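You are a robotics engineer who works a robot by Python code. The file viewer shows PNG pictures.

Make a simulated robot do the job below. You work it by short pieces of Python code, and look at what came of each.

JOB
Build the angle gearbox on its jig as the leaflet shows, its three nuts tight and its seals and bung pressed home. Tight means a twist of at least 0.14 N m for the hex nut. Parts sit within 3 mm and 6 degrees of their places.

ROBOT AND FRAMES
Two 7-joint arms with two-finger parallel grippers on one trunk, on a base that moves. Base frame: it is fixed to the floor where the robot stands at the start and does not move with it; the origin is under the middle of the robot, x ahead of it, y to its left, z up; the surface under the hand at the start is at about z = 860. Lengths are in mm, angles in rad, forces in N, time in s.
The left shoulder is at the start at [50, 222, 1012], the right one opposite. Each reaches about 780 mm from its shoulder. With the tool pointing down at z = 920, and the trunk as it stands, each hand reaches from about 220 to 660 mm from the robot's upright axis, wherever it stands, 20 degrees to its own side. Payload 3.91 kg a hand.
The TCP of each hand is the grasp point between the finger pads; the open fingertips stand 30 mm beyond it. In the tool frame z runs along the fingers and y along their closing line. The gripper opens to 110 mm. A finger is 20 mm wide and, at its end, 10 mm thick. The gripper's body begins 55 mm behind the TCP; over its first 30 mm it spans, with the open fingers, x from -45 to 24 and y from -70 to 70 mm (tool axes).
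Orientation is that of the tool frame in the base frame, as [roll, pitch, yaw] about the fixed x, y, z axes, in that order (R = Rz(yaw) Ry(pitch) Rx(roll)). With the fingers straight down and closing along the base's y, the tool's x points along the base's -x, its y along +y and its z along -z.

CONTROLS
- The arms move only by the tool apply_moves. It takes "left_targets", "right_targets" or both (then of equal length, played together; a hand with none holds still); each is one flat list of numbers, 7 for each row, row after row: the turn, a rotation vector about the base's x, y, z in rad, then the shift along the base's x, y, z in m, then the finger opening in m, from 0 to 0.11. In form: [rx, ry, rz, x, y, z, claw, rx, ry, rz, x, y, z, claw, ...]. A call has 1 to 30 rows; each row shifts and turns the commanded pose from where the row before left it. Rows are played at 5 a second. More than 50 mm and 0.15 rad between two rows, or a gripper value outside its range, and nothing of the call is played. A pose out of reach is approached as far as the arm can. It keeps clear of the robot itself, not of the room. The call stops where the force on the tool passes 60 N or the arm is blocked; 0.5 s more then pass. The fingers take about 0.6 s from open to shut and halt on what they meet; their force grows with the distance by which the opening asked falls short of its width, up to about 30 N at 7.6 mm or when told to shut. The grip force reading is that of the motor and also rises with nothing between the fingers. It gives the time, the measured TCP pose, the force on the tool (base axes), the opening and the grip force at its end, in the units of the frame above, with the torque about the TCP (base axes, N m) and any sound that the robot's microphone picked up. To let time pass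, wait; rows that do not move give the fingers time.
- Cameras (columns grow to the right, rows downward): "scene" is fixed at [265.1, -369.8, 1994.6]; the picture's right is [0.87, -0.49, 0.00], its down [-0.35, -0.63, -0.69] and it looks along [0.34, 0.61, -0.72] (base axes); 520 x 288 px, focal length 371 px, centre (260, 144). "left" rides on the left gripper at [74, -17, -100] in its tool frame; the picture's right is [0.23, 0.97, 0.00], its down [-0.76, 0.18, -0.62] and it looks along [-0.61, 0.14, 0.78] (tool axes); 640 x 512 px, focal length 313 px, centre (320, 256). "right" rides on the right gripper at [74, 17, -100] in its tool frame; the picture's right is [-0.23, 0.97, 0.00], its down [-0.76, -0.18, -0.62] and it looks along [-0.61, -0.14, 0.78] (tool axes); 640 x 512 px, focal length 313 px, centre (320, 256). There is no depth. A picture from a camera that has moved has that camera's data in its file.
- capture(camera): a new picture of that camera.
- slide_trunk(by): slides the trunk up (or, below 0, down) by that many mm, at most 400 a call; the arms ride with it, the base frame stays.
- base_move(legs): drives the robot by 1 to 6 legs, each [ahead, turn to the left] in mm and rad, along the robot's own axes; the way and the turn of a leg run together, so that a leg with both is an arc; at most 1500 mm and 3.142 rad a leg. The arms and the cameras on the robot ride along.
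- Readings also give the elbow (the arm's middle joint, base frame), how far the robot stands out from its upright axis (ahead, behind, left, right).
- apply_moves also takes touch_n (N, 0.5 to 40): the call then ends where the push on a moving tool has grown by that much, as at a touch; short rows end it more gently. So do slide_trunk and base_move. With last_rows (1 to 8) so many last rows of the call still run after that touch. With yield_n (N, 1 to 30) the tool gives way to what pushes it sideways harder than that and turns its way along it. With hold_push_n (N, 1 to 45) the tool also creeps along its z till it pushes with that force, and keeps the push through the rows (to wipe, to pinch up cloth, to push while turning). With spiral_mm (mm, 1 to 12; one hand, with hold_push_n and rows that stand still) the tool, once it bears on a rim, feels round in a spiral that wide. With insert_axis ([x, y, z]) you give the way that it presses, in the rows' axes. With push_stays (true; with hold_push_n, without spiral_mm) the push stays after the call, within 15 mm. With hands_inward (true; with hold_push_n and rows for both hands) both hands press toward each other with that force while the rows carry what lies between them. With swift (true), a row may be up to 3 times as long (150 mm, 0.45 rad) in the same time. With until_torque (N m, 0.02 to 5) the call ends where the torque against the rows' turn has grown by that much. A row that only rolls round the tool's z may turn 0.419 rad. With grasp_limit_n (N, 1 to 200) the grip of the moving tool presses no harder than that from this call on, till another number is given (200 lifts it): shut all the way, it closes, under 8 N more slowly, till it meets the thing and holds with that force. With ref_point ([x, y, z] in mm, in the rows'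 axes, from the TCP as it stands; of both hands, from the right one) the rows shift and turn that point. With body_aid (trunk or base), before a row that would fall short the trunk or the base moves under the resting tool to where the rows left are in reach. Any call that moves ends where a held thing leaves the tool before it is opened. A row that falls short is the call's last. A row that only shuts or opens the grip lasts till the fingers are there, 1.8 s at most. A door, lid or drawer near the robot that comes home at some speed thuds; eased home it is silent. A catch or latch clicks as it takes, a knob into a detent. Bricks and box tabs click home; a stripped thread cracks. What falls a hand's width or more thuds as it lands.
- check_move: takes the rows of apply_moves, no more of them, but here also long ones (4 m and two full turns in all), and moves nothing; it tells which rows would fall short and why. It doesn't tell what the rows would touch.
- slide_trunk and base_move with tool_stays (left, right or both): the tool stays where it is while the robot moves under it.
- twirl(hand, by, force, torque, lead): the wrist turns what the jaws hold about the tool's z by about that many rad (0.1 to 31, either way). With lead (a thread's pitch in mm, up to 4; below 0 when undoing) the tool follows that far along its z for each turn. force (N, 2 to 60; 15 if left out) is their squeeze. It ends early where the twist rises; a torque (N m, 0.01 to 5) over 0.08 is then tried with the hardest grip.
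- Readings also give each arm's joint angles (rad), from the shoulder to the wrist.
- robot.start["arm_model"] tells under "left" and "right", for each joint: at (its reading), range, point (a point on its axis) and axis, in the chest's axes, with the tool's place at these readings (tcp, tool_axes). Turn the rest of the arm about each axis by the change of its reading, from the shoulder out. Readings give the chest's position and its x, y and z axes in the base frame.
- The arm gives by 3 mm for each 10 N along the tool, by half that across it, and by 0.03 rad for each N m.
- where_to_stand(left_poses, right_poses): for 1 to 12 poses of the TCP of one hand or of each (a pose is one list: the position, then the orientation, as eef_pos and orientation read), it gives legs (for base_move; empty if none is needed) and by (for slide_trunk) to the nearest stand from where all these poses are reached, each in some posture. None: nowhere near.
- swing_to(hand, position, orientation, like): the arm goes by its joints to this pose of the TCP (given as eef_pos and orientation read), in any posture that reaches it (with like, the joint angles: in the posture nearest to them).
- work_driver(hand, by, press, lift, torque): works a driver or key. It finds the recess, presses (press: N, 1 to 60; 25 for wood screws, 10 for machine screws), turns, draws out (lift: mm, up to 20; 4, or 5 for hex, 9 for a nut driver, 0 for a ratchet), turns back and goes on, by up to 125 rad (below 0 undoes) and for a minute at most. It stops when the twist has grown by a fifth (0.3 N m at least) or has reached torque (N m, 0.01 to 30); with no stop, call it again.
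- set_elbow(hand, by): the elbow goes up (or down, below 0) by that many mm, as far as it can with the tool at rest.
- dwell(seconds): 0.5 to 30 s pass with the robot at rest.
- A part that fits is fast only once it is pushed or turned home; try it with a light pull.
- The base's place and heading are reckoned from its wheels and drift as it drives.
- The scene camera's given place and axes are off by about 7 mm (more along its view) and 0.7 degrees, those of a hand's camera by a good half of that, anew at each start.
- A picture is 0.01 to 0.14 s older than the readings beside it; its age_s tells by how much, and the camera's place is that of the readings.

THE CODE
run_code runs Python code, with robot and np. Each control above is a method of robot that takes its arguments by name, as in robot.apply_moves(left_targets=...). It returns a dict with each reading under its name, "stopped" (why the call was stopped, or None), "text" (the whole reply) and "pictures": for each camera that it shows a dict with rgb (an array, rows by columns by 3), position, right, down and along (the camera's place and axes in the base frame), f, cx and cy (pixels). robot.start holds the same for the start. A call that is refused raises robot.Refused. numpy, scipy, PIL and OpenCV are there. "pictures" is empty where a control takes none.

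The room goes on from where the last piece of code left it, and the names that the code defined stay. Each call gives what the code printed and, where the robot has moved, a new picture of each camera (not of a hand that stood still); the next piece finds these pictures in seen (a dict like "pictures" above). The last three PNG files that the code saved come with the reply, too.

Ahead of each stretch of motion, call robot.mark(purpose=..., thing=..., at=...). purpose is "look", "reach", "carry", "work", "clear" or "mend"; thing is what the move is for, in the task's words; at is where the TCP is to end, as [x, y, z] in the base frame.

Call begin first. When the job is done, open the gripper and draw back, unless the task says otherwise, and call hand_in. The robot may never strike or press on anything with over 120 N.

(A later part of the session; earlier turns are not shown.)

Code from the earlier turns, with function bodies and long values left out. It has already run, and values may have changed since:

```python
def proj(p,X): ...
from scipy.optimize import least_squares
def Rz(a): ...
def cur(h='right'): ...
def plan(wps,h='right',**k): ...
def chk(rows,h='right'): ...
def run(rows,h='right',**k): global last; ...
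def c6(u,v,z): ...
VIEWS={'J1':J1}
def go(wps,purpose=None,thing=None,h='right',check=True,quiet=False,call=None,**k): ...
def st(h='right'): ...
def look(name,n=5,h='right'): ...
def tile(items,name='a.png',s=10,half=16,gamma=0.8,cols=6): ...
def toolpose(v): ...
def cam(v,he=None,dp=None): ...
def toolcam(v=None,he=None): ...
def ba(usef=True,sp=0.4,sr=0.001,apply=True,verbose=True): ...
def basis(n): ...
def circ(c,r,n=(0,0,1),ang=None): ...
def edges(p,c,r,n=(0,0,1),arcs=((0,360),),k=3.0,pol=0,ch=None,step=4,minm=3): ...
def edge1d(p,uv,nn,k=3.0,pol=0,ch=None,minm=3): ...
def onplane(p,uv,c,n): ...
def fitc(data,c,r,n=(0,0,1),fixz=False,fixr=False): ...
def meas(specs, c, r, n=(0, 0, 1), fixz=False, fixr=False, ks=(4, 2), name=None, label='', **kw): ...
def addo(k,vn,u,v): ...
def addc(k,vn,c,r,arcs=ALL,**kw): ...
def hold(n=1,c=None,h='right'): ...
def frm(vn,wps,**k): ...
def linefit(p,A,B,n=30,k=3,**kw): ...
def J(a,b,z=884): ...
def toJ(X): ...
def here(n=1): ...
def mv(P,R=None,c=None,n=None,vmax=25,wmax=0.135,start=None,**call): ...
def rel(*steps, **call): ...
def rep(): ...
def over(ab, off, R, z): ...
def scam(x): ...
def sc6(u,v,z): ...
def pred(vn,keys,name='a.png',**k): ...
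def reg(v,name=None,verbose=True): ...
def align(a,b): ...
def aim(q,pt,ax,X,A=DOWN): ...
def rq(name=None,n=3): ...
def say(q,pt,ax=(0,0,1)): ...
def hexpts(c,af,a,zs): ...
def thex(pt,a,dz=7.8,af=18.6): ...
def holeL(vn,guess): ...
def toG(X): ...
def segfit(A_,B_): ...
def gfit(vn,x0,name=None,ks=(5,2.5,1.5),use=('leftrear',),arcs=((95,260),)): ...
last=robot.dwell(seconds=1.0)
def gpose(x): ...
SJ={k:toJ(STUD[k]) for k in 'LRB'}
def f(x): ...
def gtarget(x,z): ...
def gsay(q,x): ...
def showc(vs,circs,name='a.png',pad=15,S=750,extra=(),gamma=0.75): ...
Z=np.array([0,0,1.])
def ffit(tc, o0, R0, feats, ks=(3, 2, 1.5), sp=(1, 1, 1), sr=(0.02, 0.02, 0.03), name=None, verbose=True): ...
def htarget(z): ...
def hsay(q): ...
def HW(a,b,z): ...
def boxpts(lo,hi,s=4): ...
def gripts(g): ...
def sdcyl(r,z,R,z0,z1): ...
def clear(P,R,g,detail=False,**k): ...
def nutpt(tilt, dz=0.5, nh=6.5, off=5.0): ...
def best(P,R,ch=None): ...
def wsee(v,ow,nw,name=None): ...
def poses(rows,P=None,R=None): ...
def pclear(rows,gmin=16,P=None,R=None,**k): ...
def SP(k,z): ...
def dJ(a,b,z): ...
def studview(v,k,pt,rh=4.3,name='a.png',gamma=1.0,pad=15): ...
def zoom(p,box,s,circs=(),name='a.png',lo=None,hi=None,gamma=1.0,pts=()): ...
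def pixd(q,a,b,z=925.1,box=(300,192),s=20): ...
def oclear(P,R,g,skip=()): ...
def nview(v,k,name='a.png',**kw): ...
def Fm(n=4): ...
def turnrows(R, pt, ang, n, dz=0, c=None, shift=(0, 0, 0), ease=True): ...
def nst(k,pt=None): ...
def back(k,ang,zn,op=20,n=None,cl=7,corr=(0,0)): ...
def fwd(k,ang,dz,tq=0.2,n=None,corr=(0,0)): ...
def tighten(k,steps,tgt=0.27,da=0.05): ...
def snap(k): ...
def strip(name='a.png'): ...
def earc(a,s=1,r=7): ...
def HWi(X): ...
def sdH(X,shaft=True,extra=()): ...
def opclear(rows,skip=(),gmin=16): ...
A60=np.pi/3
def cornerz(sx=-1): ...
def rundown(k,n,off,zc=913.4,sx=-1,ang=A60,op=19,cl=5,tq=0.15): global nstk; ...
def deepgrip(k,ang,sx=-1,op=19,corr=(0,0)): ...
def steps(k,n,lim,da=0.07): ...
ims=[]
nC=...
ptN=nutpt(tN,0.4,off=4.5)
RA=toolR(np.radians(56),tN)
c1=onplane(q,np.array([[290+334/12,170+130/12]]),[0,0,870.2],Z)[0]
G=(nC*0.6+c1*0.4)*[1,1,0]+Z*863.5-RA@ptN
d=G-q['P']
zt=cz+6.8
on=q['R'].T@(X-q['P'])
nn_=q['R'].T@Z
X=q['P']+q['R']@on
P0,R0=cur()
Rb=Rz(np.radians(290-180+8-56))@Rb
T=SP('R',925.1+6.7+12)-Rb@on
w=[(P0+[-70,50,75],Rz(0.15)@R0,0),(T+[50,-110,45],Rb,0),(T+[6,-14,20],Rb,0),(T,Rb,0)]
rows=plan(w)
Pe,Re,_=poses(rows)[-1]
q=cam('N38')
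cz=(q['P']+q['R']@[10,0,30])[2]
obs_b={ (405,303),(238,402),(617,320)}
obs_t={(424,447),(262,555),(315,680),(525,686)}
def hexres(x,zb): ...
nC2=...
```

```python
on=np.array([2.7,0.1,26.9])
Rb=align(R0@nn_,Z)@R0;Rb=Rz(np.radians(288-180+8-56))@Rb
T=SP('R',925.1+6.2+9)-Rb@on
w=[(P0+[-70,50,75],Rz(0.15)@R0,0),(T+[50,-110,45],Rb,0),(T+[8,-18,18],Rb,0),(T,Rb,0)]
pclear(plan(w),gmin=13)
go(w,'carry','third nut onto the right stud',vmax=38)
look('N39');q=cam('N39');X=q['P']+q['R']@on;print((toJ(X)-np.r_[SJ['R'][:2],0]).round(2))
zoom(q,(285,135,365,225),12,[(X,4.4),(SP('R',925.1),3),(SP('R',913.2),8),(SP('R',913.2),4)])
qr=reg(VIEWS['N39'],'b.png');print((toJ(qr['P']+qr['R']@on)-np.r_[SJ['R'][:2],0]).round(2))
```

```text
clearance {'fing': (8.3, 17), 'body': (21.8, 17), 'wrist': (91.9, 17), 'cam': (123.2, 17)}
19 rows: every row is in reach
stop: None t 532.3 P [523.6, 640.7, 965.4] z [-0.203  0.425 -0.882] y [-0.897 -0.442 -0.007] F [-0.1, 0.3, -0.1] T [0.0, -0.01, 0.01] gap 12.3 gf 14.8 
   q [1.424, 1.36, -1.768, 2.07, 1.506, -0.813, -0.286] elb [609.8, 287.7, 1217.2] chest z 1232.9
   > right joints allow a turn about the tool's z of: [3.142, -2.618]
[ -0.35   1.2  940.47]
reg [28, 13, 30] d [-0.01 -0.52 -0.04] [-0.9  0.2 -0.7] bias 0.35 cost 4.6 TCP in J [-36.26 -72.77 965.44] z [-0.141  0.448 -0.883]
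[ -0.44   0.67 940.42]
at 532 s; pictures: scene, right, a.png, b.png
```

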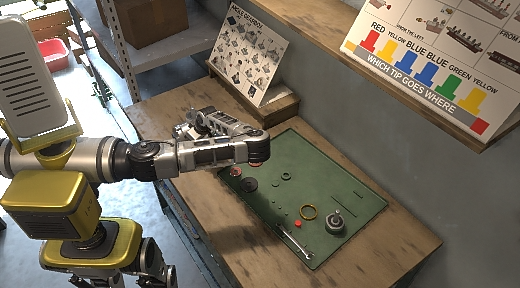

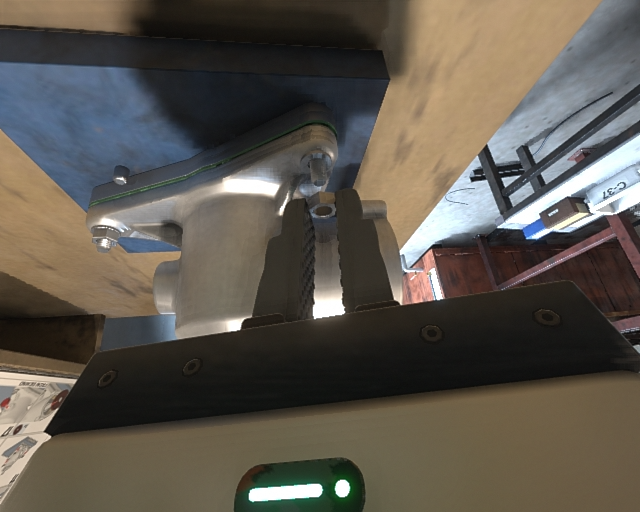

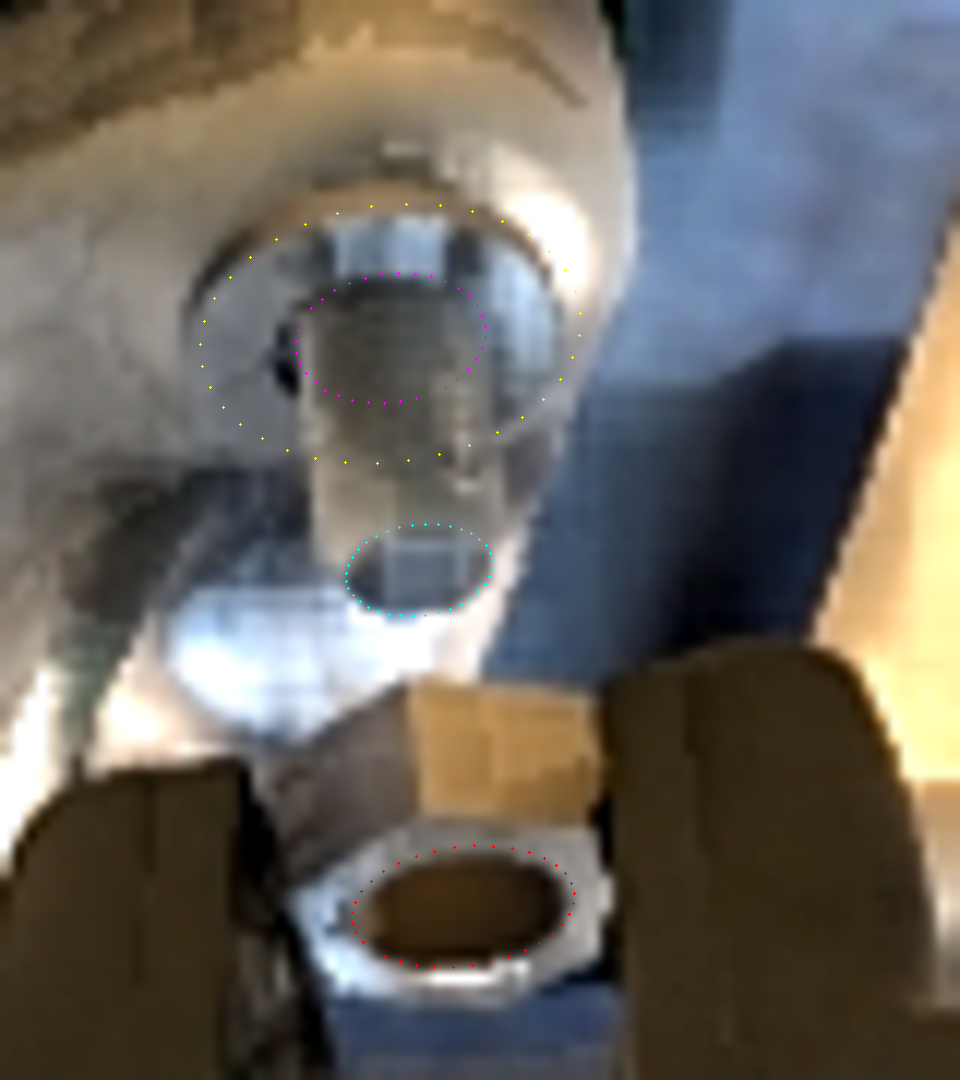

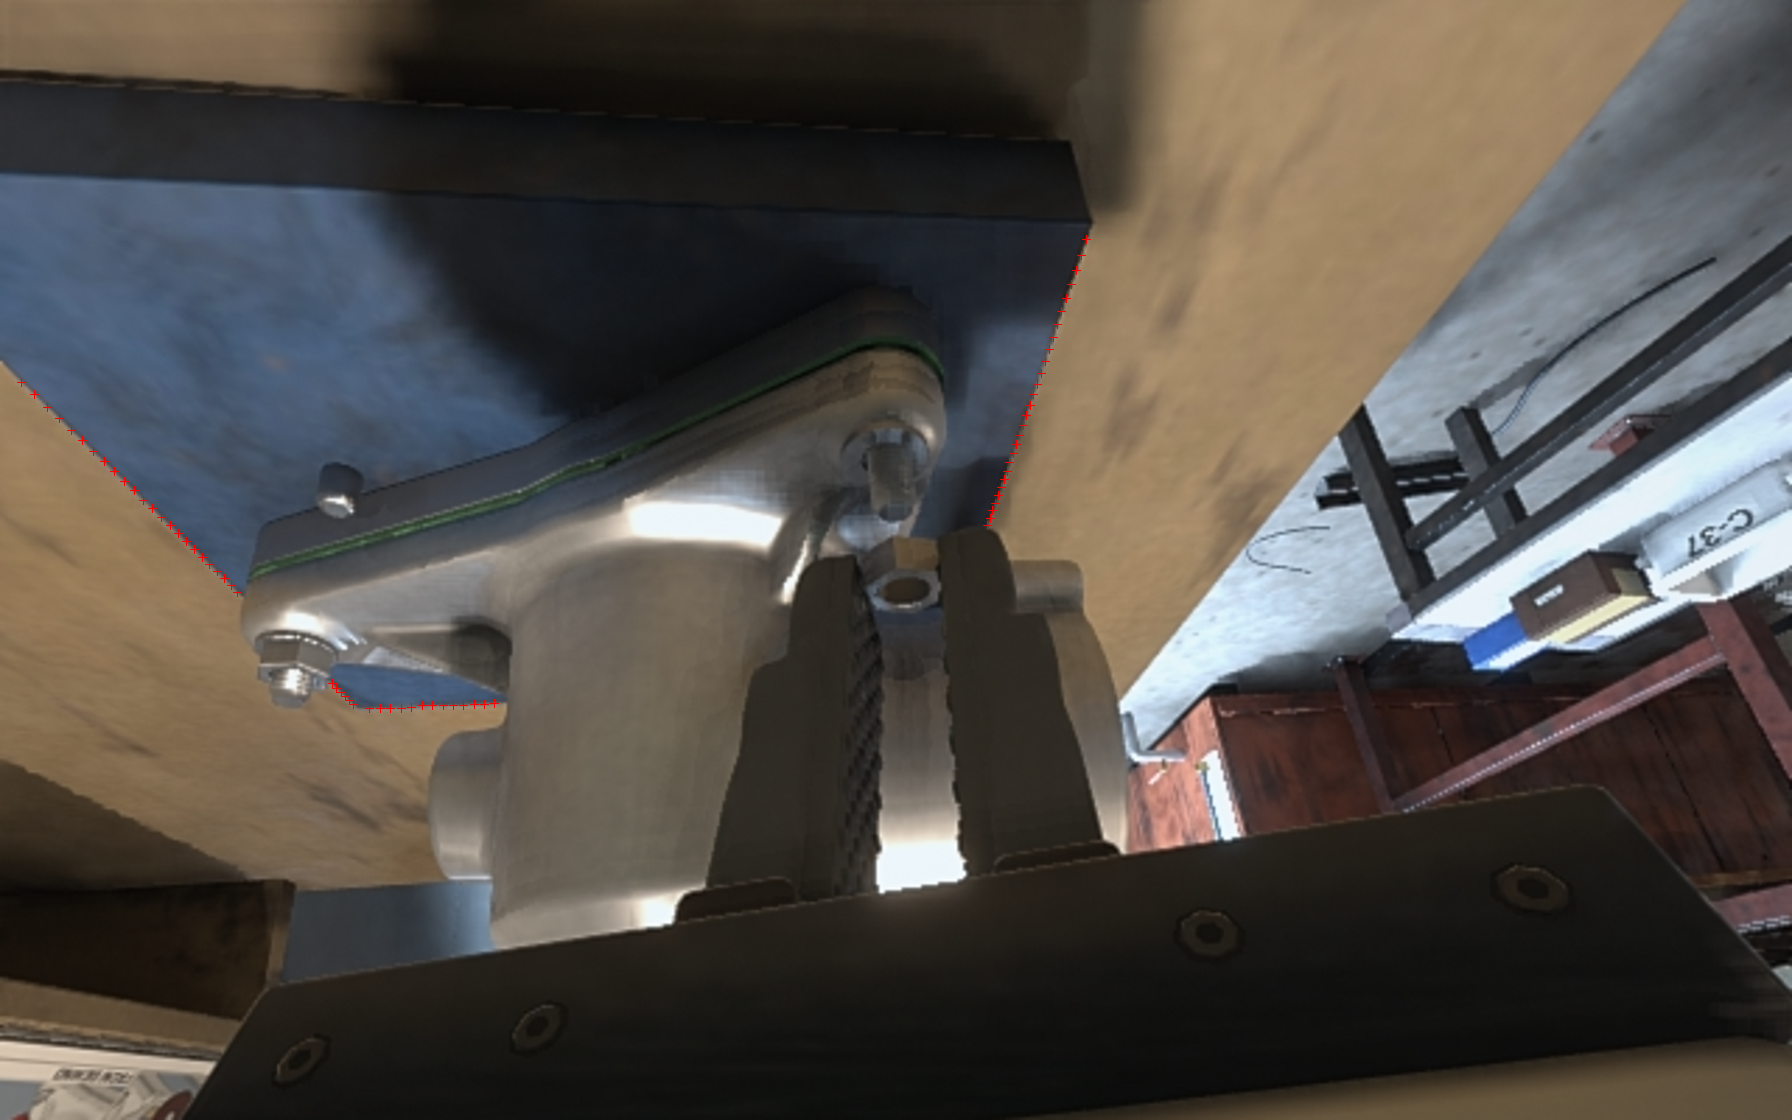

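```python
d=dJ(0.4,-0.8,0)
q=rel((d[0],d[1],-4),(0,0,-3),(0,0,-1.5),(0,0,-1),(0,0,-1),(0,0,-1.2),(0,0,-1.5),(0,0,-1),(0,0,-1),(0,0,-1),(0,0,-1),(0,0,-1),touch_n=4)
nst('R')
def rview(v,name='a.png'):
    look(v);q=cam(v);X=q['P']+q['R']@on;print((toJ(X)-np.r_[SJ['R'][:2],0]).round(2),'corner',round((q['P']+q['R']@[10,0,30])[2],1))
    zoom(q,(290,165,360,240),13,[(X,4.4),(SP('R',925.1),3),(SP('R',913.2),8)],name);return q
q=rview('N40')
```

```text
now [524.06 639.29 950.01] J [-35.89 -73.85 950.01] z [-0.203  0.422 -0.884] F [-0.3, -0.4, 0.4] T [0.0, 0.01, -0.02] gap 12.3 gf 15.2 stopped in row 12 (right hand): the force on the tool changed by as much as was asked; the commanded pose now lies on the row's line, as far along as the tool got
t 535.4 out 108 nut [  0.1  -1.1 925.4] F [-0.3 -0.4  0.4] T [ 0.    0.01 -0.02] tz -0.025 gap 12.3 gf 15.2 j7 -0.295 stopped in row 12 (right hand): the force on the tool changed by as much as was asked; the commanded pose now lies on the row's line, as far along as the tool got 
[ -0.09  -0.45 924.98] corner 918.8
at 535 s; pictures: scene, right, a.png
```

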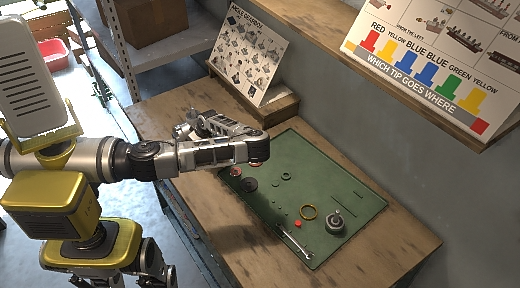

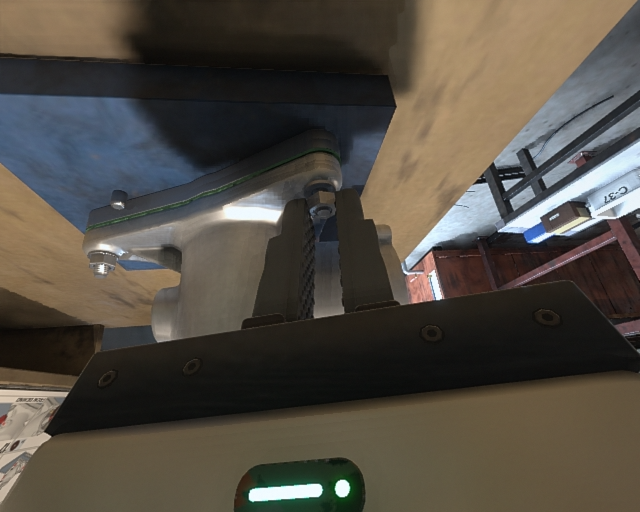

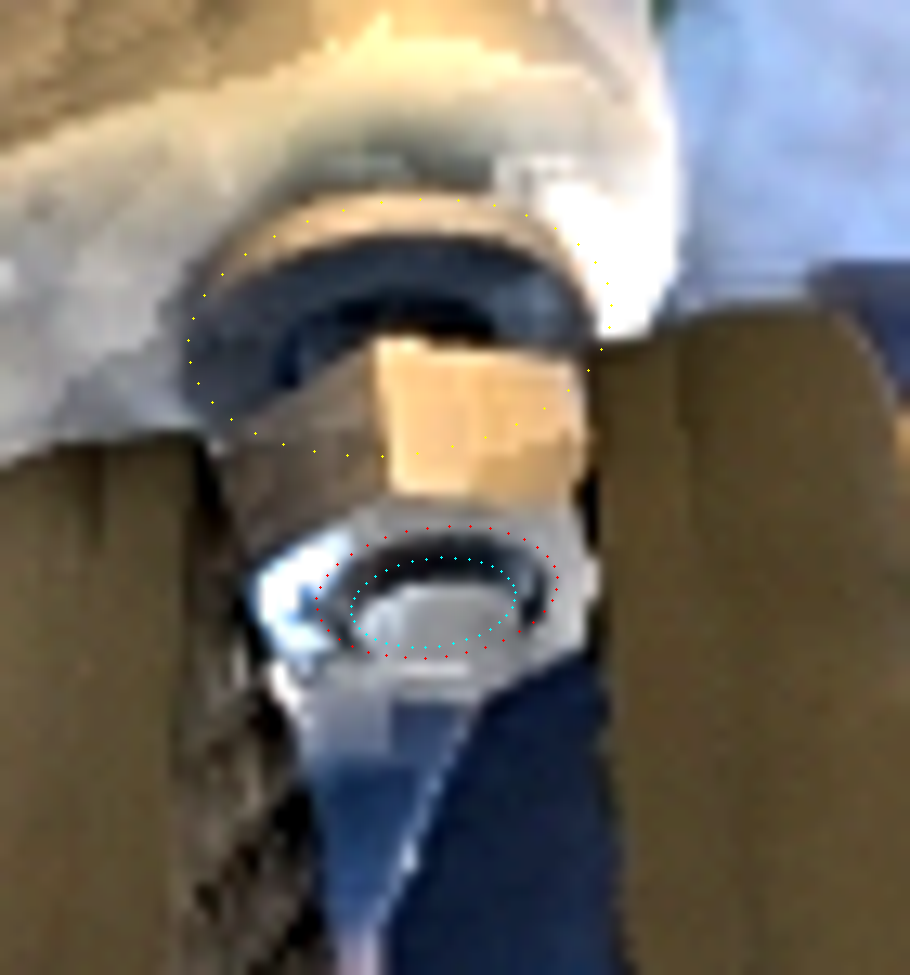

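```python
robot.mark(purpose='work',thing='right nut',at=[float(x) for x in cur()[0]])
run([[0,0,0,0,0,-0.001,0],[0,0,0,0,0,-0.0008,0]]+turnrows(cur()[1],on,-A60,9,dz=-0.2,c=0),until_torque=0.3);nst('R');print(cornerz(1))
X,F,tz,y=back('R',A60,-2.0,op=19,cl=5);print(cornerz(1))
X,F,tz,y=fwd('R',A60,-0.2,tq=0.15);print(cornerz(1))
q=rview('N41','a.png')
X,F,tz,y=back('R',A60,-1.3,op=19,cl=5);print(cornerz(1))
q=rview('N42','b.png');nstk=2
```

```text
t 537.9 out 48 nut [  1.6  -1.  923.4] F [ 0.9 -0.7  2.5] T [0.02 0.   0.  ] tz 0.012 gap 12.3 gf 14.5 j7 1.389  
917.1581809843856
t 540.8 out 108 nut [ -0.4   0.6 921.1] F [ 0.8  1.5 -1. ] T [ 0.02 -0.02  0.02] tz 0.034 gap 12.1 gf 22.2 j7 -0.29  
914.9241693200244
t 542.7 out 48 nut [  0.7   0.7 919.8] F [-1.  -0.7  2. ] T [-0.01 -0.07  0.02] tz 0.016 gap 12.1 gf 22.4 j7 1.382  
913.6249732214939
[  0.1   -0.56 920.29] corner 914.1
t 545.7 out 108 nut [  0.9  -0.6 919.6] F [0.4 0.  2.2] T [0.01 0.05 0.01] tz 0.014 gap 12.1 gf 22.8 j7 -0.291  
913.4400606835334
[  0.54  -0.32 919.35] corner 913.2
at 546 s; pictures: scene, right, a.png, b.png
```

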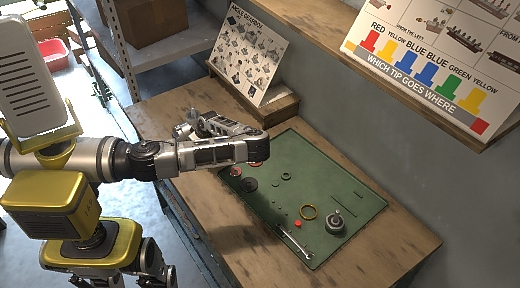

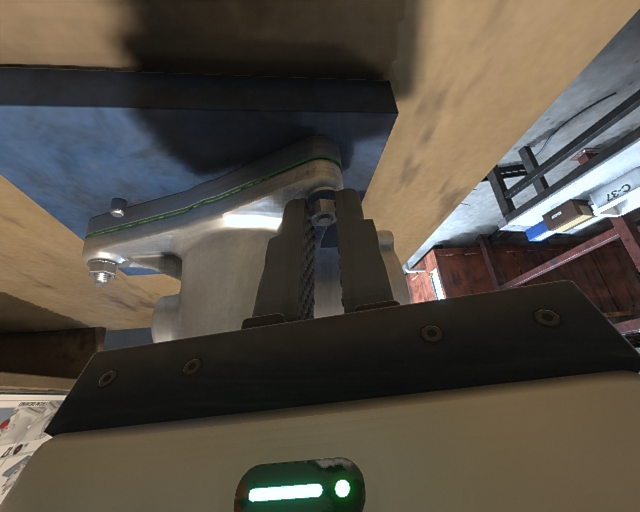

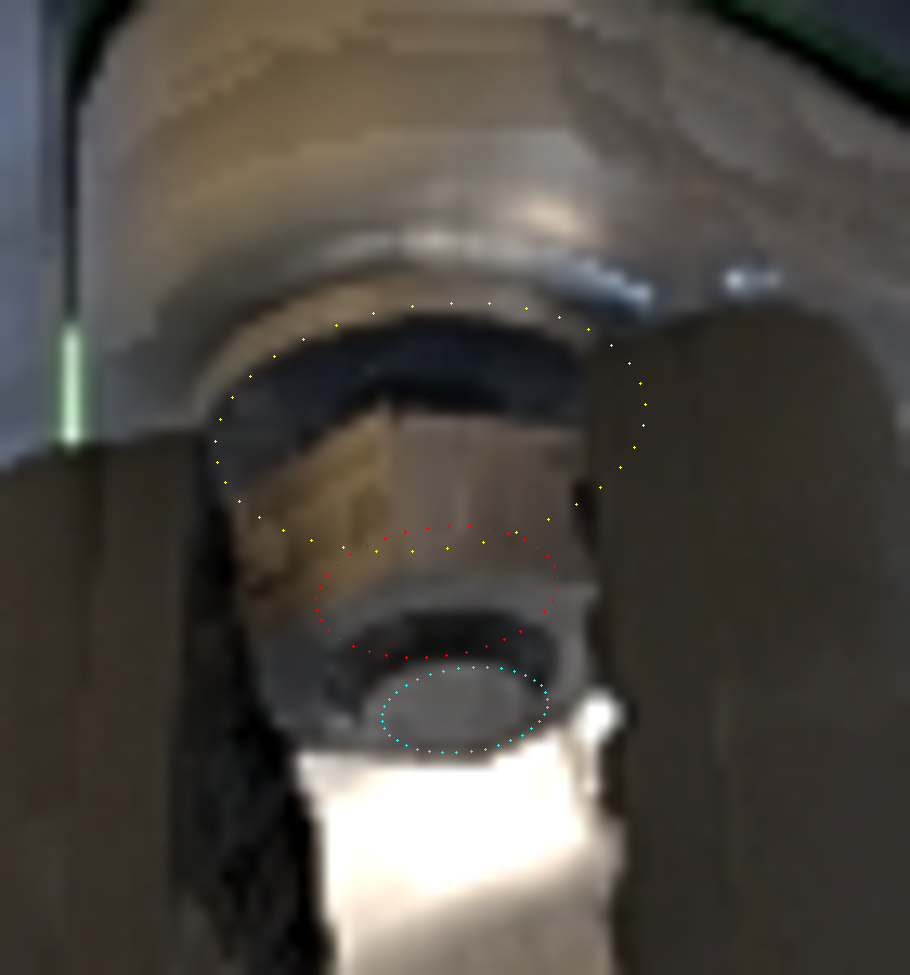

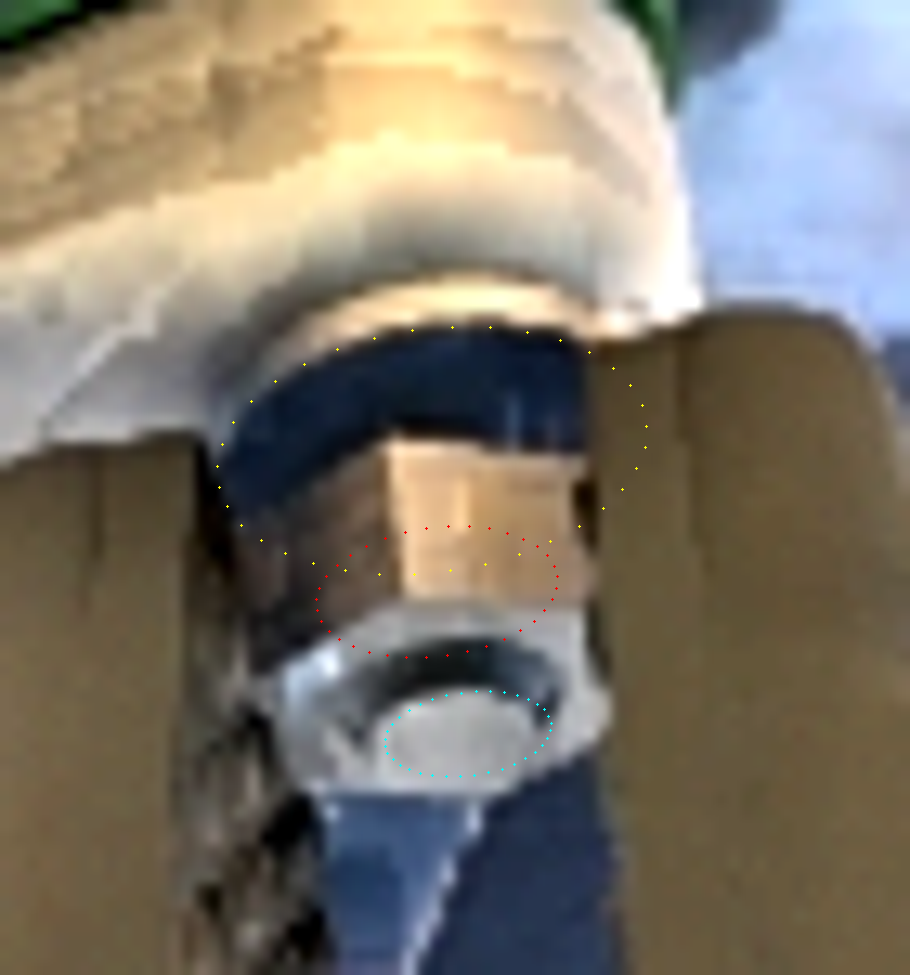

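```python
ok=rundown('R',11,(0.3,-0.3),zc=913.4,sx=1,cl=4)
q=rview('N43','a.png')
if ok: ok=rundown('R',13,(0.3,-0.3),zc=913.3,sx=1,cl=3)
print(nstk)
q=rview('N44','b.png')
```

```text
t 547.8 out 48 nut [  1.1  -0.5 920.3] F [-0.6  0.1  2.2] T [0. 0. 0.] tz -0.006 gap 12.1 gf 23.3 j7 1.396  
t 550.7 out 108 nut [  0.7  -0.4 919.1] F [-0.7 -0.4 -0.1] T [-0.01  0.01 -0.01] tz -0.018 gap 12.2 gf 23.1 j7 -0.293  
t 552.7 out 48 nut [ -0.1   0.  919.5] F [-0.6 -0.9  2.2] T [0.03 0.08 0.06] tz 0.060 gap 12.2 gf 22.4 j7 1.391  
t 555.6 out 108 nut [  0.2  -1.2 919.7] F [-0.3  0.5 -0.1] T [0.03 0.   0.03] tz 0.029 gap 12.2 gf 22.6 j7 -0.284  
t 557.7 out 48 nut [  1.3  -0.7 918.8] F [0.1 0.3 1.1] T [0.01 0.04 0.05] tz 0.049 gap 12.2 gf 23.0 j7 1.391  
t 560.6 out 108 nut [  1.6  -1.7 920. ] F [-0.1 -0.3  1. ] T [ 0.    0.04 -0.02] tz -0.022 gap 12.2 gf 23.3 j7 -0.29  
t 562.5 out 48 nut [  1.8  -0.9 920.8] F [0.6 2.2 2.7] T [-0.05 -0.04  0.05] tz 0.042 gap 12.1 gf 22.9 j7 1.398  
   corr [-0.5  0.4  0. ]
t 565.5 out 108 nut [  1.5   0.5 919.2] F [-0.1  2.1  0.7] T [-0.08 -0.05 -0.01] tz -0.001 gap 12.2 gf 23.2 j7 -0.293  
t 567.6 out 48 nut [  0.6  -1.8 919.4] F [ 0.7 -0.8  2.6] T [0.05 0.01 0.05] tz 0.061 gap 12.2 gf 23.3 j7 1.403  
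   corr [-0.5  0.   0. ]
t 570.3 out 108 nut [  0.1  -0.3 919.7] F [0.8 0.8 1. ] T [ 0.02 -0.01  0.  ] tz 0.011 gap 12.1 gf 22.8 j7 -0.293  
t 572.5 out 48 nut [ -0.1  -1.2 919.8] F [0.7 0.5 0. ] T [-0.03  0.    0.02] tz 0.023 gap 12.1 gf 22.4 j7 1.414  
t 575.4 out 108 nut [  1.5  -1.5 919.6] F [ 1.3  0.2 -0.5] T [-0.03 -0.03  0.02] tz 0.033 gap 12.2 gf 23.1 j7 -0.295  
t 577.3 out 48 nut [  0.9  -0.8 919.2] F [ 0.5 -1.4  0. ] T [0.02 0.02 0.03] tz 0.042 gap 12.1 gf 22.9 j7 1.403  
   corr [0.  0.3 0. ]
t 580.3 out 108 nut [ -0.   -0.6 919.2] F [ 0.6 -0.3  0.1] T [ 0.04 -0.04  0.  ] tz 0.004 gap 12.2 gf 23.4 j7 -0.288  
t 582.4 out 48 nut [  1.4  -1.8 919.1] F [0.1 0.5 0.2] T [-0.02  0.03  0.05] tz 0.048 gap 12.1 gf 23.0 j7 1.415  
   corr [-0.4  0.3  0. ]
t 585.3 out 108 nut [  0.7  -1.1 920.6] F [-0.2  0.6  0.3] T [-0.06 -0.01 -0.03] tz -0.029 gap 12.1 gf 23.2 j7 -0.288  
t 587.3 out 48 nut [  0.9  -0.4 920.4] F [0.4 0.7 1.9] T [ 0.04 -0.04  0.03] tz 0.029 gap 12.1 gf 23.1 j7 1.435  
t 590.0 out 108 nut [  1.1  -1.5 919.4] F [0.8 0.2 1.3] T [0.05 0.08 0.01] tz 0.018 gap 12.2 gf 23.5 j7 -0.286  
t 592.0 out 48 nut [  0.3  -1.9 919.6] F [-1.1 -0.1 -0.9] T [-0.01 -0.03 -0.01] tz -0.019 gap 12.1 gf 23.2 j7 1.422  
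   corr [-0.3  0.4  0. ]
t 594.9 out 108 nut [  0.3  -0.9 919. ] F [ 0.  -0.1 -0.5] T [-0.03  0.    0.01] tz 0.010 gap 13.7 gf 27.0 j7 -0.291  
halt
[  0.37  -0.43 918.76] corner 912.6
12
[  0.37  -0.43 918.76] corner 912.6
at 595 s; pictures: scene, a.png, b.png
```

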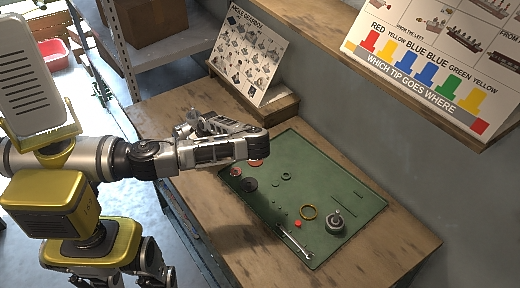

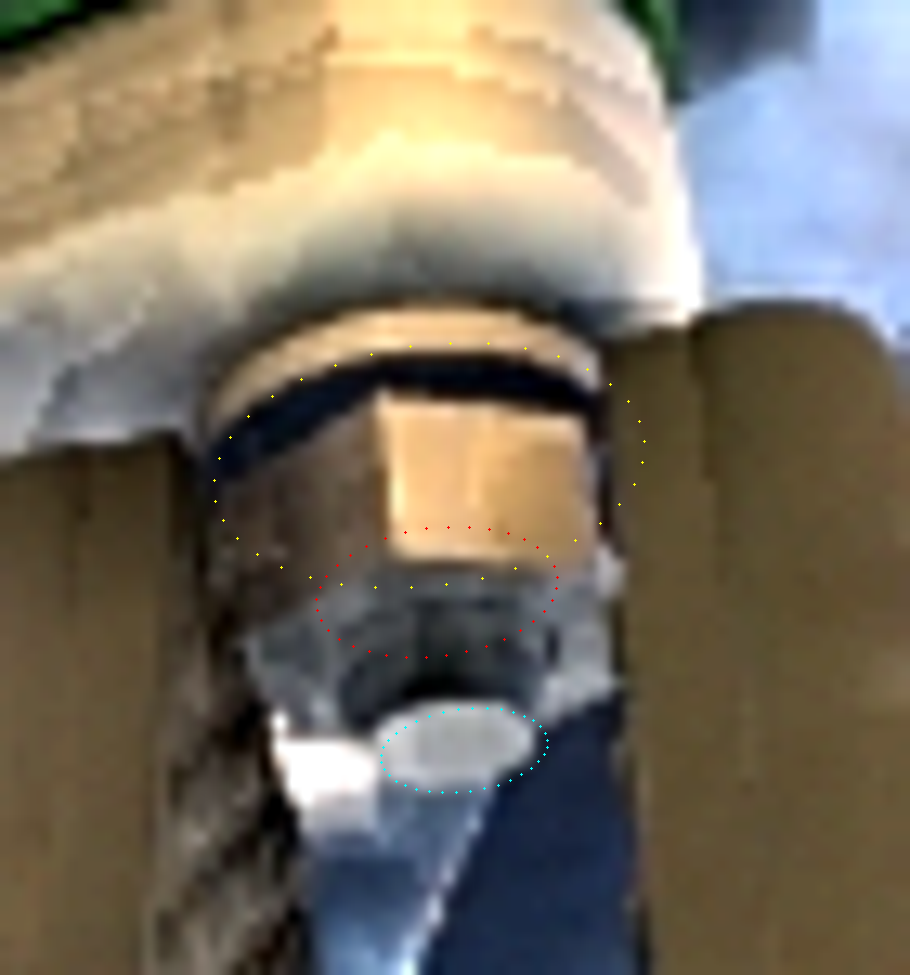

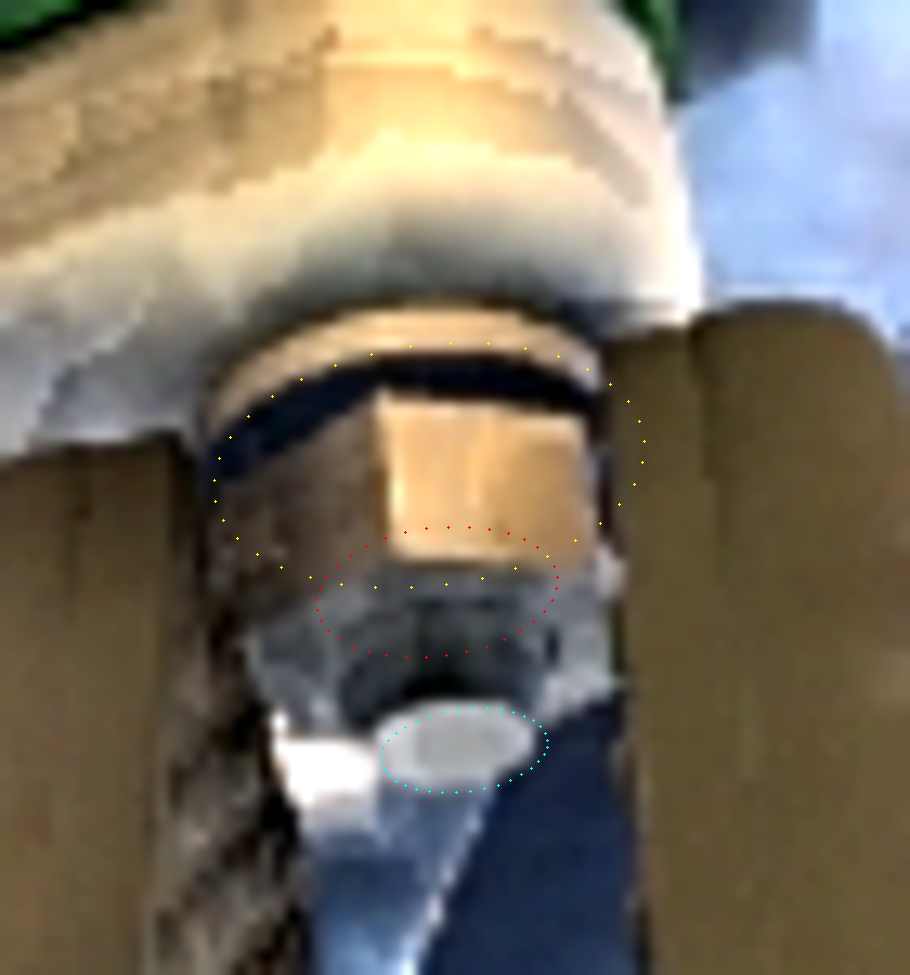

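```python
run([[0,0,0,0,0,0,0.018],[0,0,0,0,0,0.0011,0.018],[0,0,0,0,0,0,0.004]]);nst('R')
if last['right_finger_gap']<12.8: ok=rundown('R',14,(0.4,-0.5),zc=913.9,sx=1,cl=3)
print(nstk)
q=rview('N44','b.png')
```

```text
t 595.8 out 108 nut [  0.6  -0.7 918.2] F [ 3.2  0.3 -0.3] T [-0.08 -0.03  0.01] tz 0.041 gap 12.4 gf 27.1 j7 -0.279  
t 597.8 out 48 nut [ -0.   -1.4 919.6] F [ 2.1 -1.8  0.3] T [-0.07 -0.01  0.03] tz 0.058 gap 12.3 gf 26.6 j7 1.428  
t 600.7 out 108 nut [  0.4  -0.  919.6] F [-1.  -0.2 -0.4] T [0.   0.08 0.03] tz 0.020 gap 11.8 gf 28.1 j7 -0.286  
t 602.8 out 48 nut [  1.7  -0.6 920.6] F [ 2.4  1.9 -0.3] T [-0.06  0.01  0.  ] tz 0.009 gap 11.8 gf 27.8 j7 1.424  
t 605.7 out 108 nut [  2.   -0.8 921.8] F [-0.7  0.   0.2] T [0.01 0.   0.03] tz 0.023 gap 11.8 gf 29.5 j7 -0.29  
t 608.0 out 48 nut [  1.8  -1.8 920.4] F [ 2.4  0.2 -0.2] T [ 0.1  -0.02 -0.04] tz -0.021 gap 11.8 gf 30.0 j7 1.428  
   corr [-0.6  0.  -0.3]
t 610.9 out 108 nut [  1.3  -0.4 919.9] F [0.1 0.  0.8] T [ 0.03 -0.03 -0.03] tz -0.029 gap 11.8 gf 29.5 j7 -0.291  
t 612.9 out 48 nut [  2.3  -1.5 920.1] F [2.5 1.5 0.4] T [ 0.03  0.   -0.01] tz 0.002 gap 11.7 gf 29.9 j7 1.438  
   corr [-0.6  0.   0. ]
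t 615.8 out 108 nut [ -0.2  -0.8 920.4] F [0.4 0.7 2.3] T [-0.04  0.   -0.03] tz -0.023 gap 11.7 gf 30.1 j7 -0.279  
t 617.8 out 48 nut [  2.   -1.5 921.7] F [ 4.   3.5 -0.2] T [ 0.05 -0.03  0.  ] tz 0.013 gap 11.8 gf 29.7 j7 1.454  
   corr [-0.3  0.   0. ]
t 621.2 out 108 nut [  0.4  -1.9 920.2] F [2.7 1.4 1. ] T [0.05 0.   0.  ] tz 0.031 gap 11.8 gf 30.2 j7 -0.276  
t 623.3 out 48 nut [  0.6  -0.8 920.9] F [ 2.8  1.2 -0.3] T [ 0.11  0.01 -0.05] tz -0.033 gap 11.7 gf 29.6 j7 1.445  
   corr [ 0.   0.4 -0.4]
t 626.2 out 108 nut [  0.6  -2.1 919.8] F [0.6 0.2 1.5] T [-0.04  0.02  0.  ] tz 0.006 gap 11.8 gf 29.0 j7 -0.286  
t 628.3 out 48 nut [ -0.9  -1.6 920.4] F [ 3.7 -0.5  0.9] T [-0.06 -0.07 -0.03] tz 0.004 gap 11.8 gf 29.8 j7 1.454  
   corr [0.  0.5 0. ]
t 631.4 out 108 nut [ -0.   -1.9 920. ] F [0.5 0.3 0.2] T [-0.02  0.01 -0.02] tz -0.014 gap 11.8 gf 29.8 j7 -0.288  
t 633.6 out 48 nut [  0.6  -2.1 919.5] F [ 2.5 -2.5  0.9] T [-0.05 -0.03 -0.01] tz 0.026 gap 11.8 gf 29.6 j7 1.461  
   corr [0.  0.6 0. ]
t 636.5 out 108 nut [ -1.1   0.5 921.1] F [-0.2  1.6  1.9] T [ 0.09 -0.06 -0.01] tz -0.005 gap 11.8 gf 29.9 j7 -0.272  
t 638.6 out 48 nut [  0.4  -1.  922. ] F [3.4 1.  3.8] T [ 0.03 -0.11  0.  ] tz 0.023 gap 11.8 gf 29.3 j7 1.464  
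   corr [ 0.   0.  -0.3]
t 641.7 out 108 nut [ -0.5   0.5 920.1] F [-0.5  0.1  1.8] T [ 0.   -0.08  0.01] tz 0.006 gap 11.8 gf 29.7 j7 -0.283  
t 643.7 out 48 nut [  0.9  -0.1 920.2] F [ 2.3 -1.7  0.3] T [-0.07 -0.03  0.07] tz 0.099 gap 11.8 gf 30.1 j7 1.447  
   corr [ 0.3  0.  -0.3]
t 646.6 out 108 nut [ -0.8  -2.  919.7] F [0.3 0.5 0.8] T [0.02 0.01 0.01] tz 0.015 gap 11.8 gf 29.6 j7 -0.278  
t 648.9 out 49 nut [  0.6  -0.1 919.2] F [ 1.7 -1.5 -0.4] T [ 0.   -0.01  0.13] tz 0.153 gap 11.8 gf 29.4 j7 1.445  
halt
23
[  0.51  -0.1  920.03] corner 913.9
at 649 s; pictures: scene, right, b.png
```

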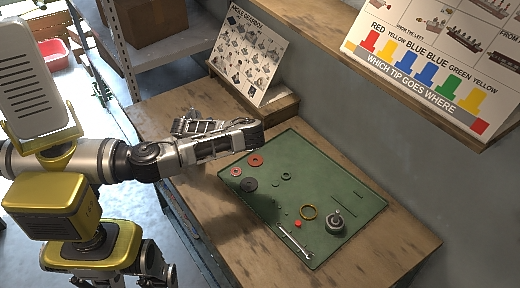

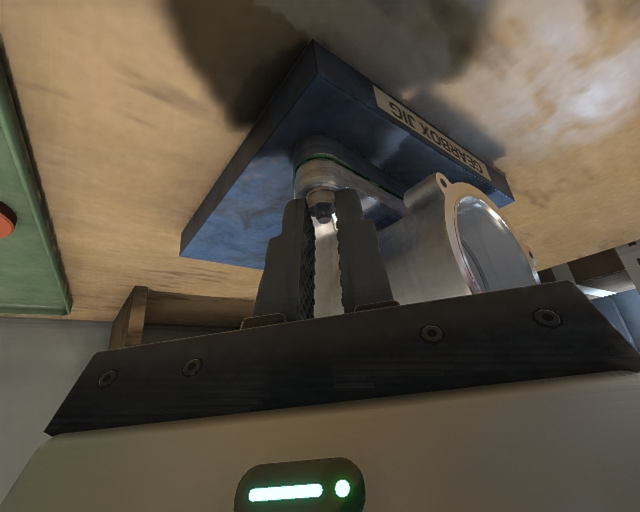

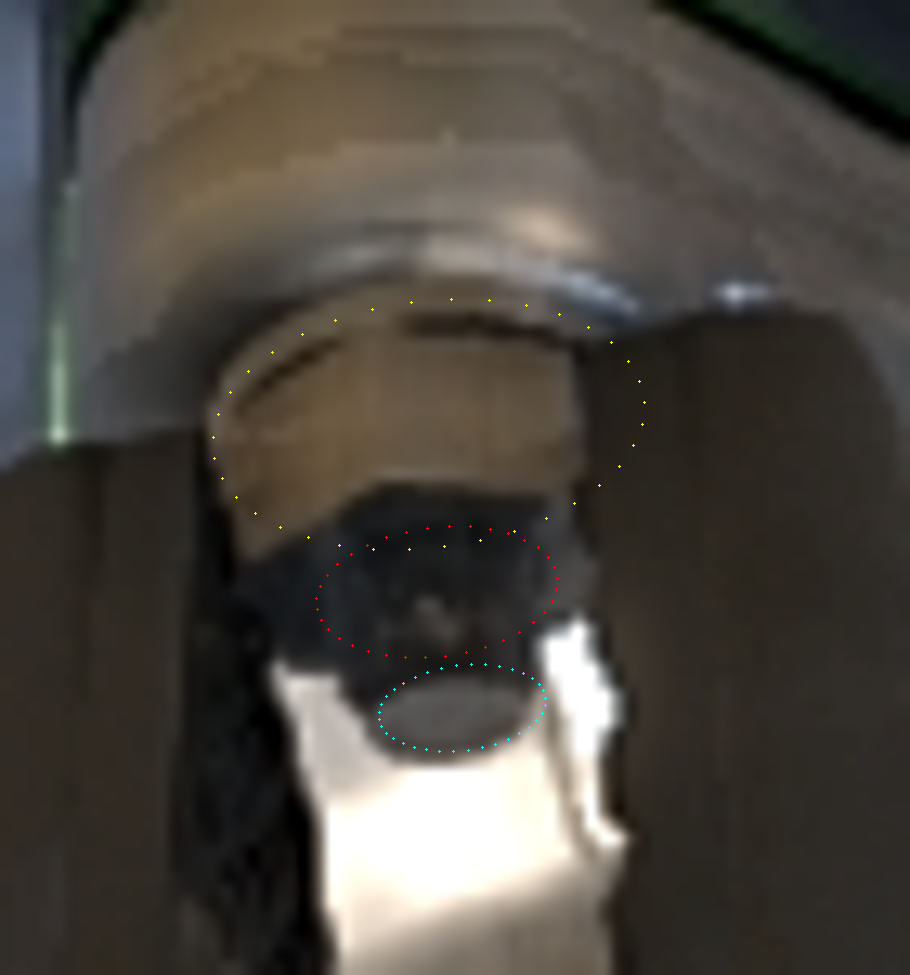

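```python
X,F,tz,y=back('R',np.radians(59),-0.2,op=19,cl=0)
def snap(k):
    p=here(2);X=SP(k,917);uv=proj(p,X);ims.append(zoom(p,(int(uv[0])-26,int(uv[1])-26,int(uv[0])+26,int(uv[1])+26),7,[],None))
ims=[];snap('R')
if last['right_finger_gap']<12.8: steps('R',14,50)
strip()
```

```text
t 651.8 out 107 nut [ -0.4  -0.5 920.6] F [ 0.4  0.3 -0.3] T [-0.04  0.03  0.02] tz 0.025 gap 12.3 gf 30.2 j7 -0.244  
t 652.4 out 103 nut [  0.   -1.2 919.9] F [1.2 0.2 0. ] T [0.   0.07 0.12] tz 0.132 gap 12.2 gf 30.0 j7 -0.112  
t 652.9 out 99 nut [  0.4  -1.2 920.4] F [0.7 0.1 0.4] T [-0.04 -0.1   0.16] tz 0.167 gap 12.2 gf 29.8 j7 0.026  
t 653.4 out 95 nut [  0.5  -1.2 920.4] F [ 1.  -0.2 -0.6] T [ 0.   -0.18  0.13] tz 0.140 gap 12.4 gf 30.3 j7 0.161  
t 653.9 out 91 nut [  0.5  -0.2 920.3] F [ 1.6 -0.1  0.1] T [ 0.   -0.07  0.16] tz 0.176 gap 12.4 gf 29.7 j7 0.295  
t 654.4 out 87 nut [ -0.5  -1.4 919.8] F [ 0.9 -0.7  0.8] T [ 0.04 -0.01  0.12] tz 0.129 gap 12.4 gf 29.7 j7 0.428  
t 654.9 out 83 nut [  0.2   0.  920.2] F [ 0.7 -0.8 -0.5] T [-0.05 -0.13  0.19] tz 0.197 gap 12.4 gf 29.5 j7 0.553  
t 655.5 out 79 nut [  0.2   0.3 920.2] F [ 1.5 -0.3 -0.3] T [-0.02 -0.11  0.05] tz 0.066 gap 12.4 gf 30.4 j7 0.679  
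t 656.0 out 75 nut [  0.1   0.3 919.6] F [ 1.5 -0.9  1.1] T [0.05 0.02 0.17] tz 0.187 gap 12.4 gf 30.1 j7 0.805  
t 656.5 out 71 nut [  0.4  -0.5 919.3] F [ 1.6 -0.5  0.9] T [-0.02  0.01  0.18] tz 0.197 gap 12.4 gf 30.0 j7 0.916  
t 657.0 out 67 nut [  0.5  -0.7 919.6] F [1.6 0.2 0.1] T [-0.03 -0.1   0.16] tz 0.175 gap 12.4 gf 29.7 j7 1.018  
t 657.7 out 63 nut [  0.2  -1.2 919.9] F [ 1.5 -1.1  0.6] T [ 0.01 -0.01  0.13] tz 0.148 gap 12.4 gf 30.1 j7 1.121  
t 658.2 out 60 nut [ -0.1  -1.2 920.1] F [ 1.3 -0.4  0.8] T [-0.06  0.    0.23] tz 0.244 gap 12.5 gf 30.0 j7 1.208
at 658 s; pictures: scene, right, a.png
```

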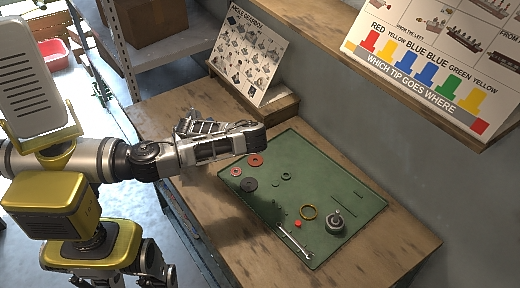

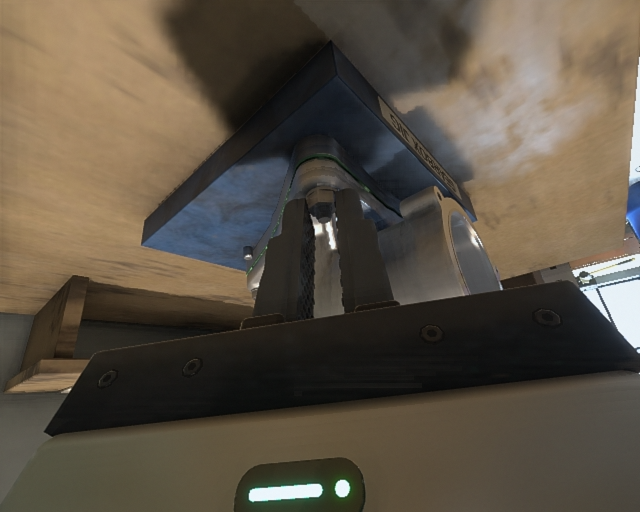

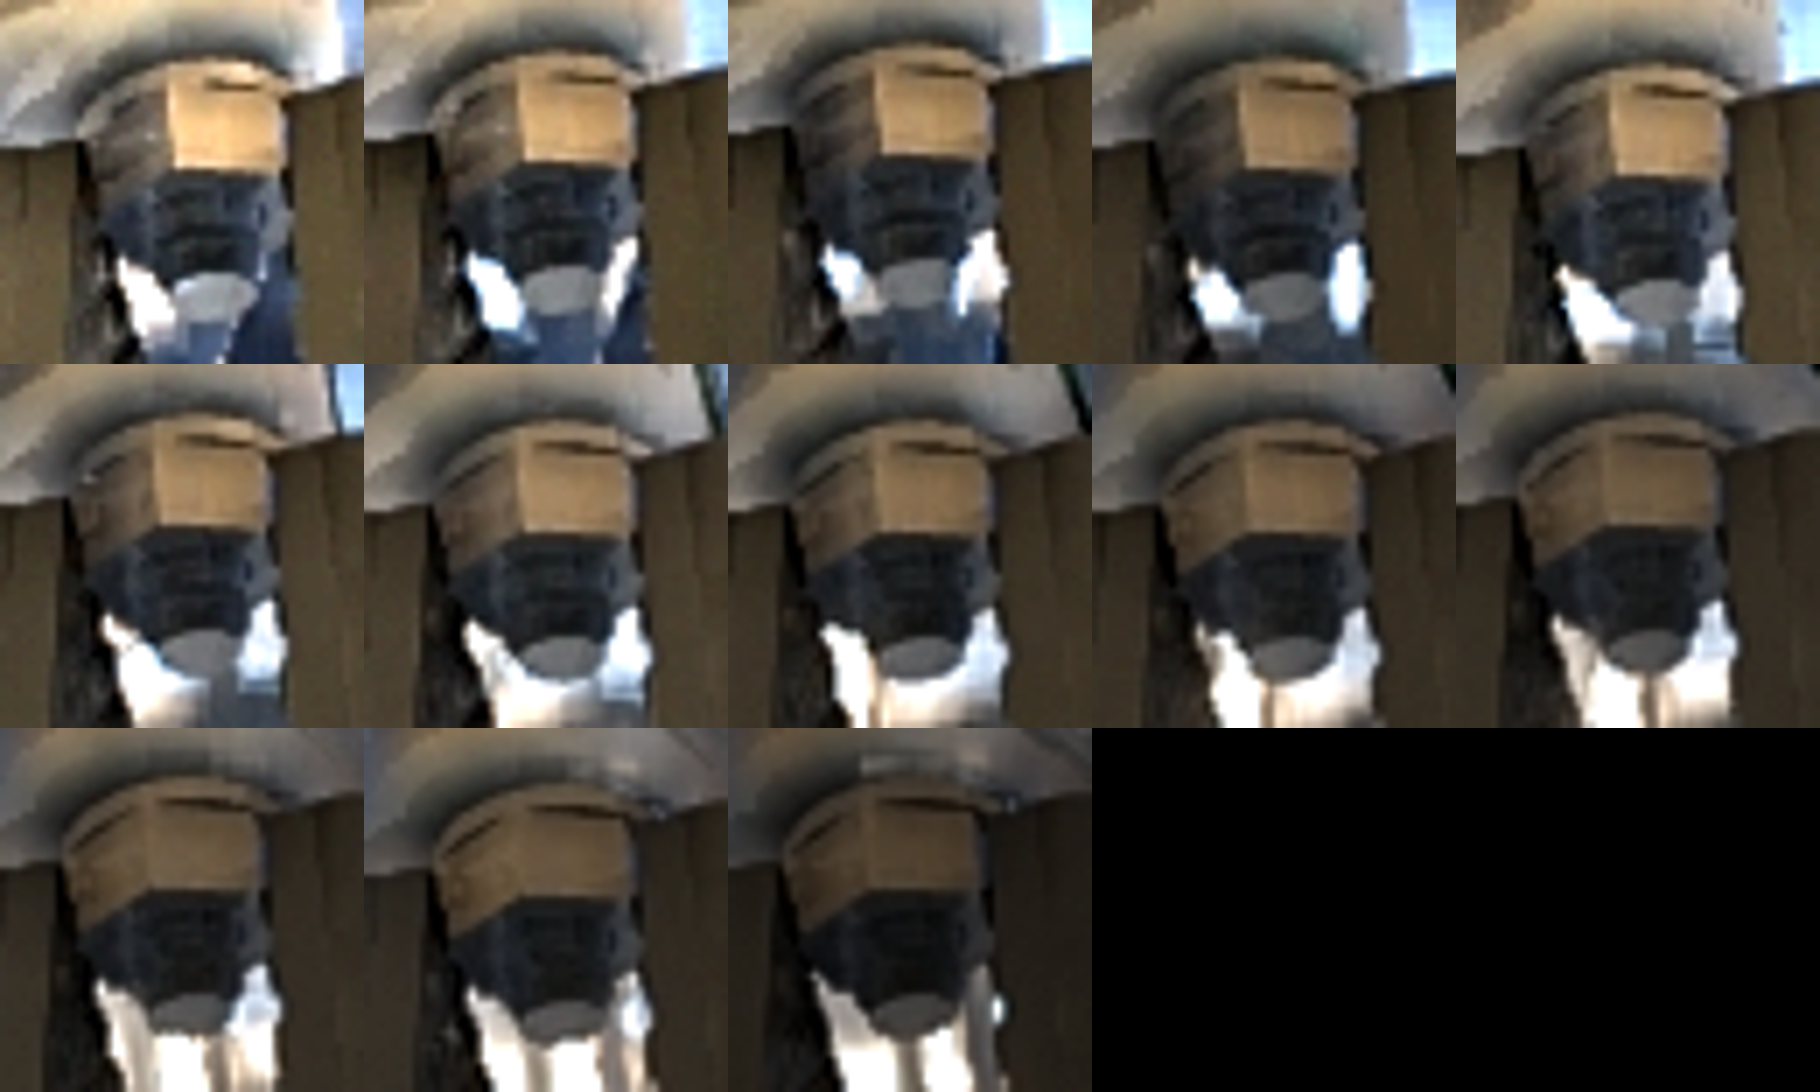

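```python
def steps2(k,n,lim,da=0.08,tgt=0.225):
    tt=[]
    for i in range(n):
        run(turnrows(cur()[1],on,-da,1,c=0));X,F,tz,y=nst(k);snap(k);tt.append(tz)
        if (len(tt)>=3 and np.mean(tt[-3:])>tgt) or last['right_finger_gap']>12.95 or np.linalg.norm(F)>12 or (y-lim+180)%360-180<0: break
    return tt
ims=[]
steps2('R',3,50)
y=nst('R')[3]
X,F,tz,y=back('R',np.radians(58),0,op=19,cl=0);snap('R')
if last['right_finger_gap']<12.8: steps2('R',12,52)
strip()
```

```text
t 658.6 out 55 nut [ -0.5  -1.2 920.5] F [ 1.5 -1.1  2.4] T [ 0.02 -0.03  0.26] tz 0.279 gap 12.8 gf 30.4 j7 1.307  
t 659.3 out 50 nut [  1.1   0.4 920.1] F [2.  1.3 2.4] T [-0.01 -0.09  0.14] tz 0.150 gap 13.2 gf 30.2 j7 1.424  
t 659.3 out 50 nut [  1.1   0.4 920.1] F [2.  1.3 2.4] T [-0.01 -0.09  0.14] tz 0.150 gap 13.2 gf 30.2 j7 1.424  
t 662.0 out 108 nut [ -1.3  -1.  920.4] F [-1.2 -1.3  0.3] T [-0.04  0.05  0.07] tz 0.053 gap 13.1 gf 30.1 j7 -0.278
at 662 s; pictures: scene, right, a.png
```

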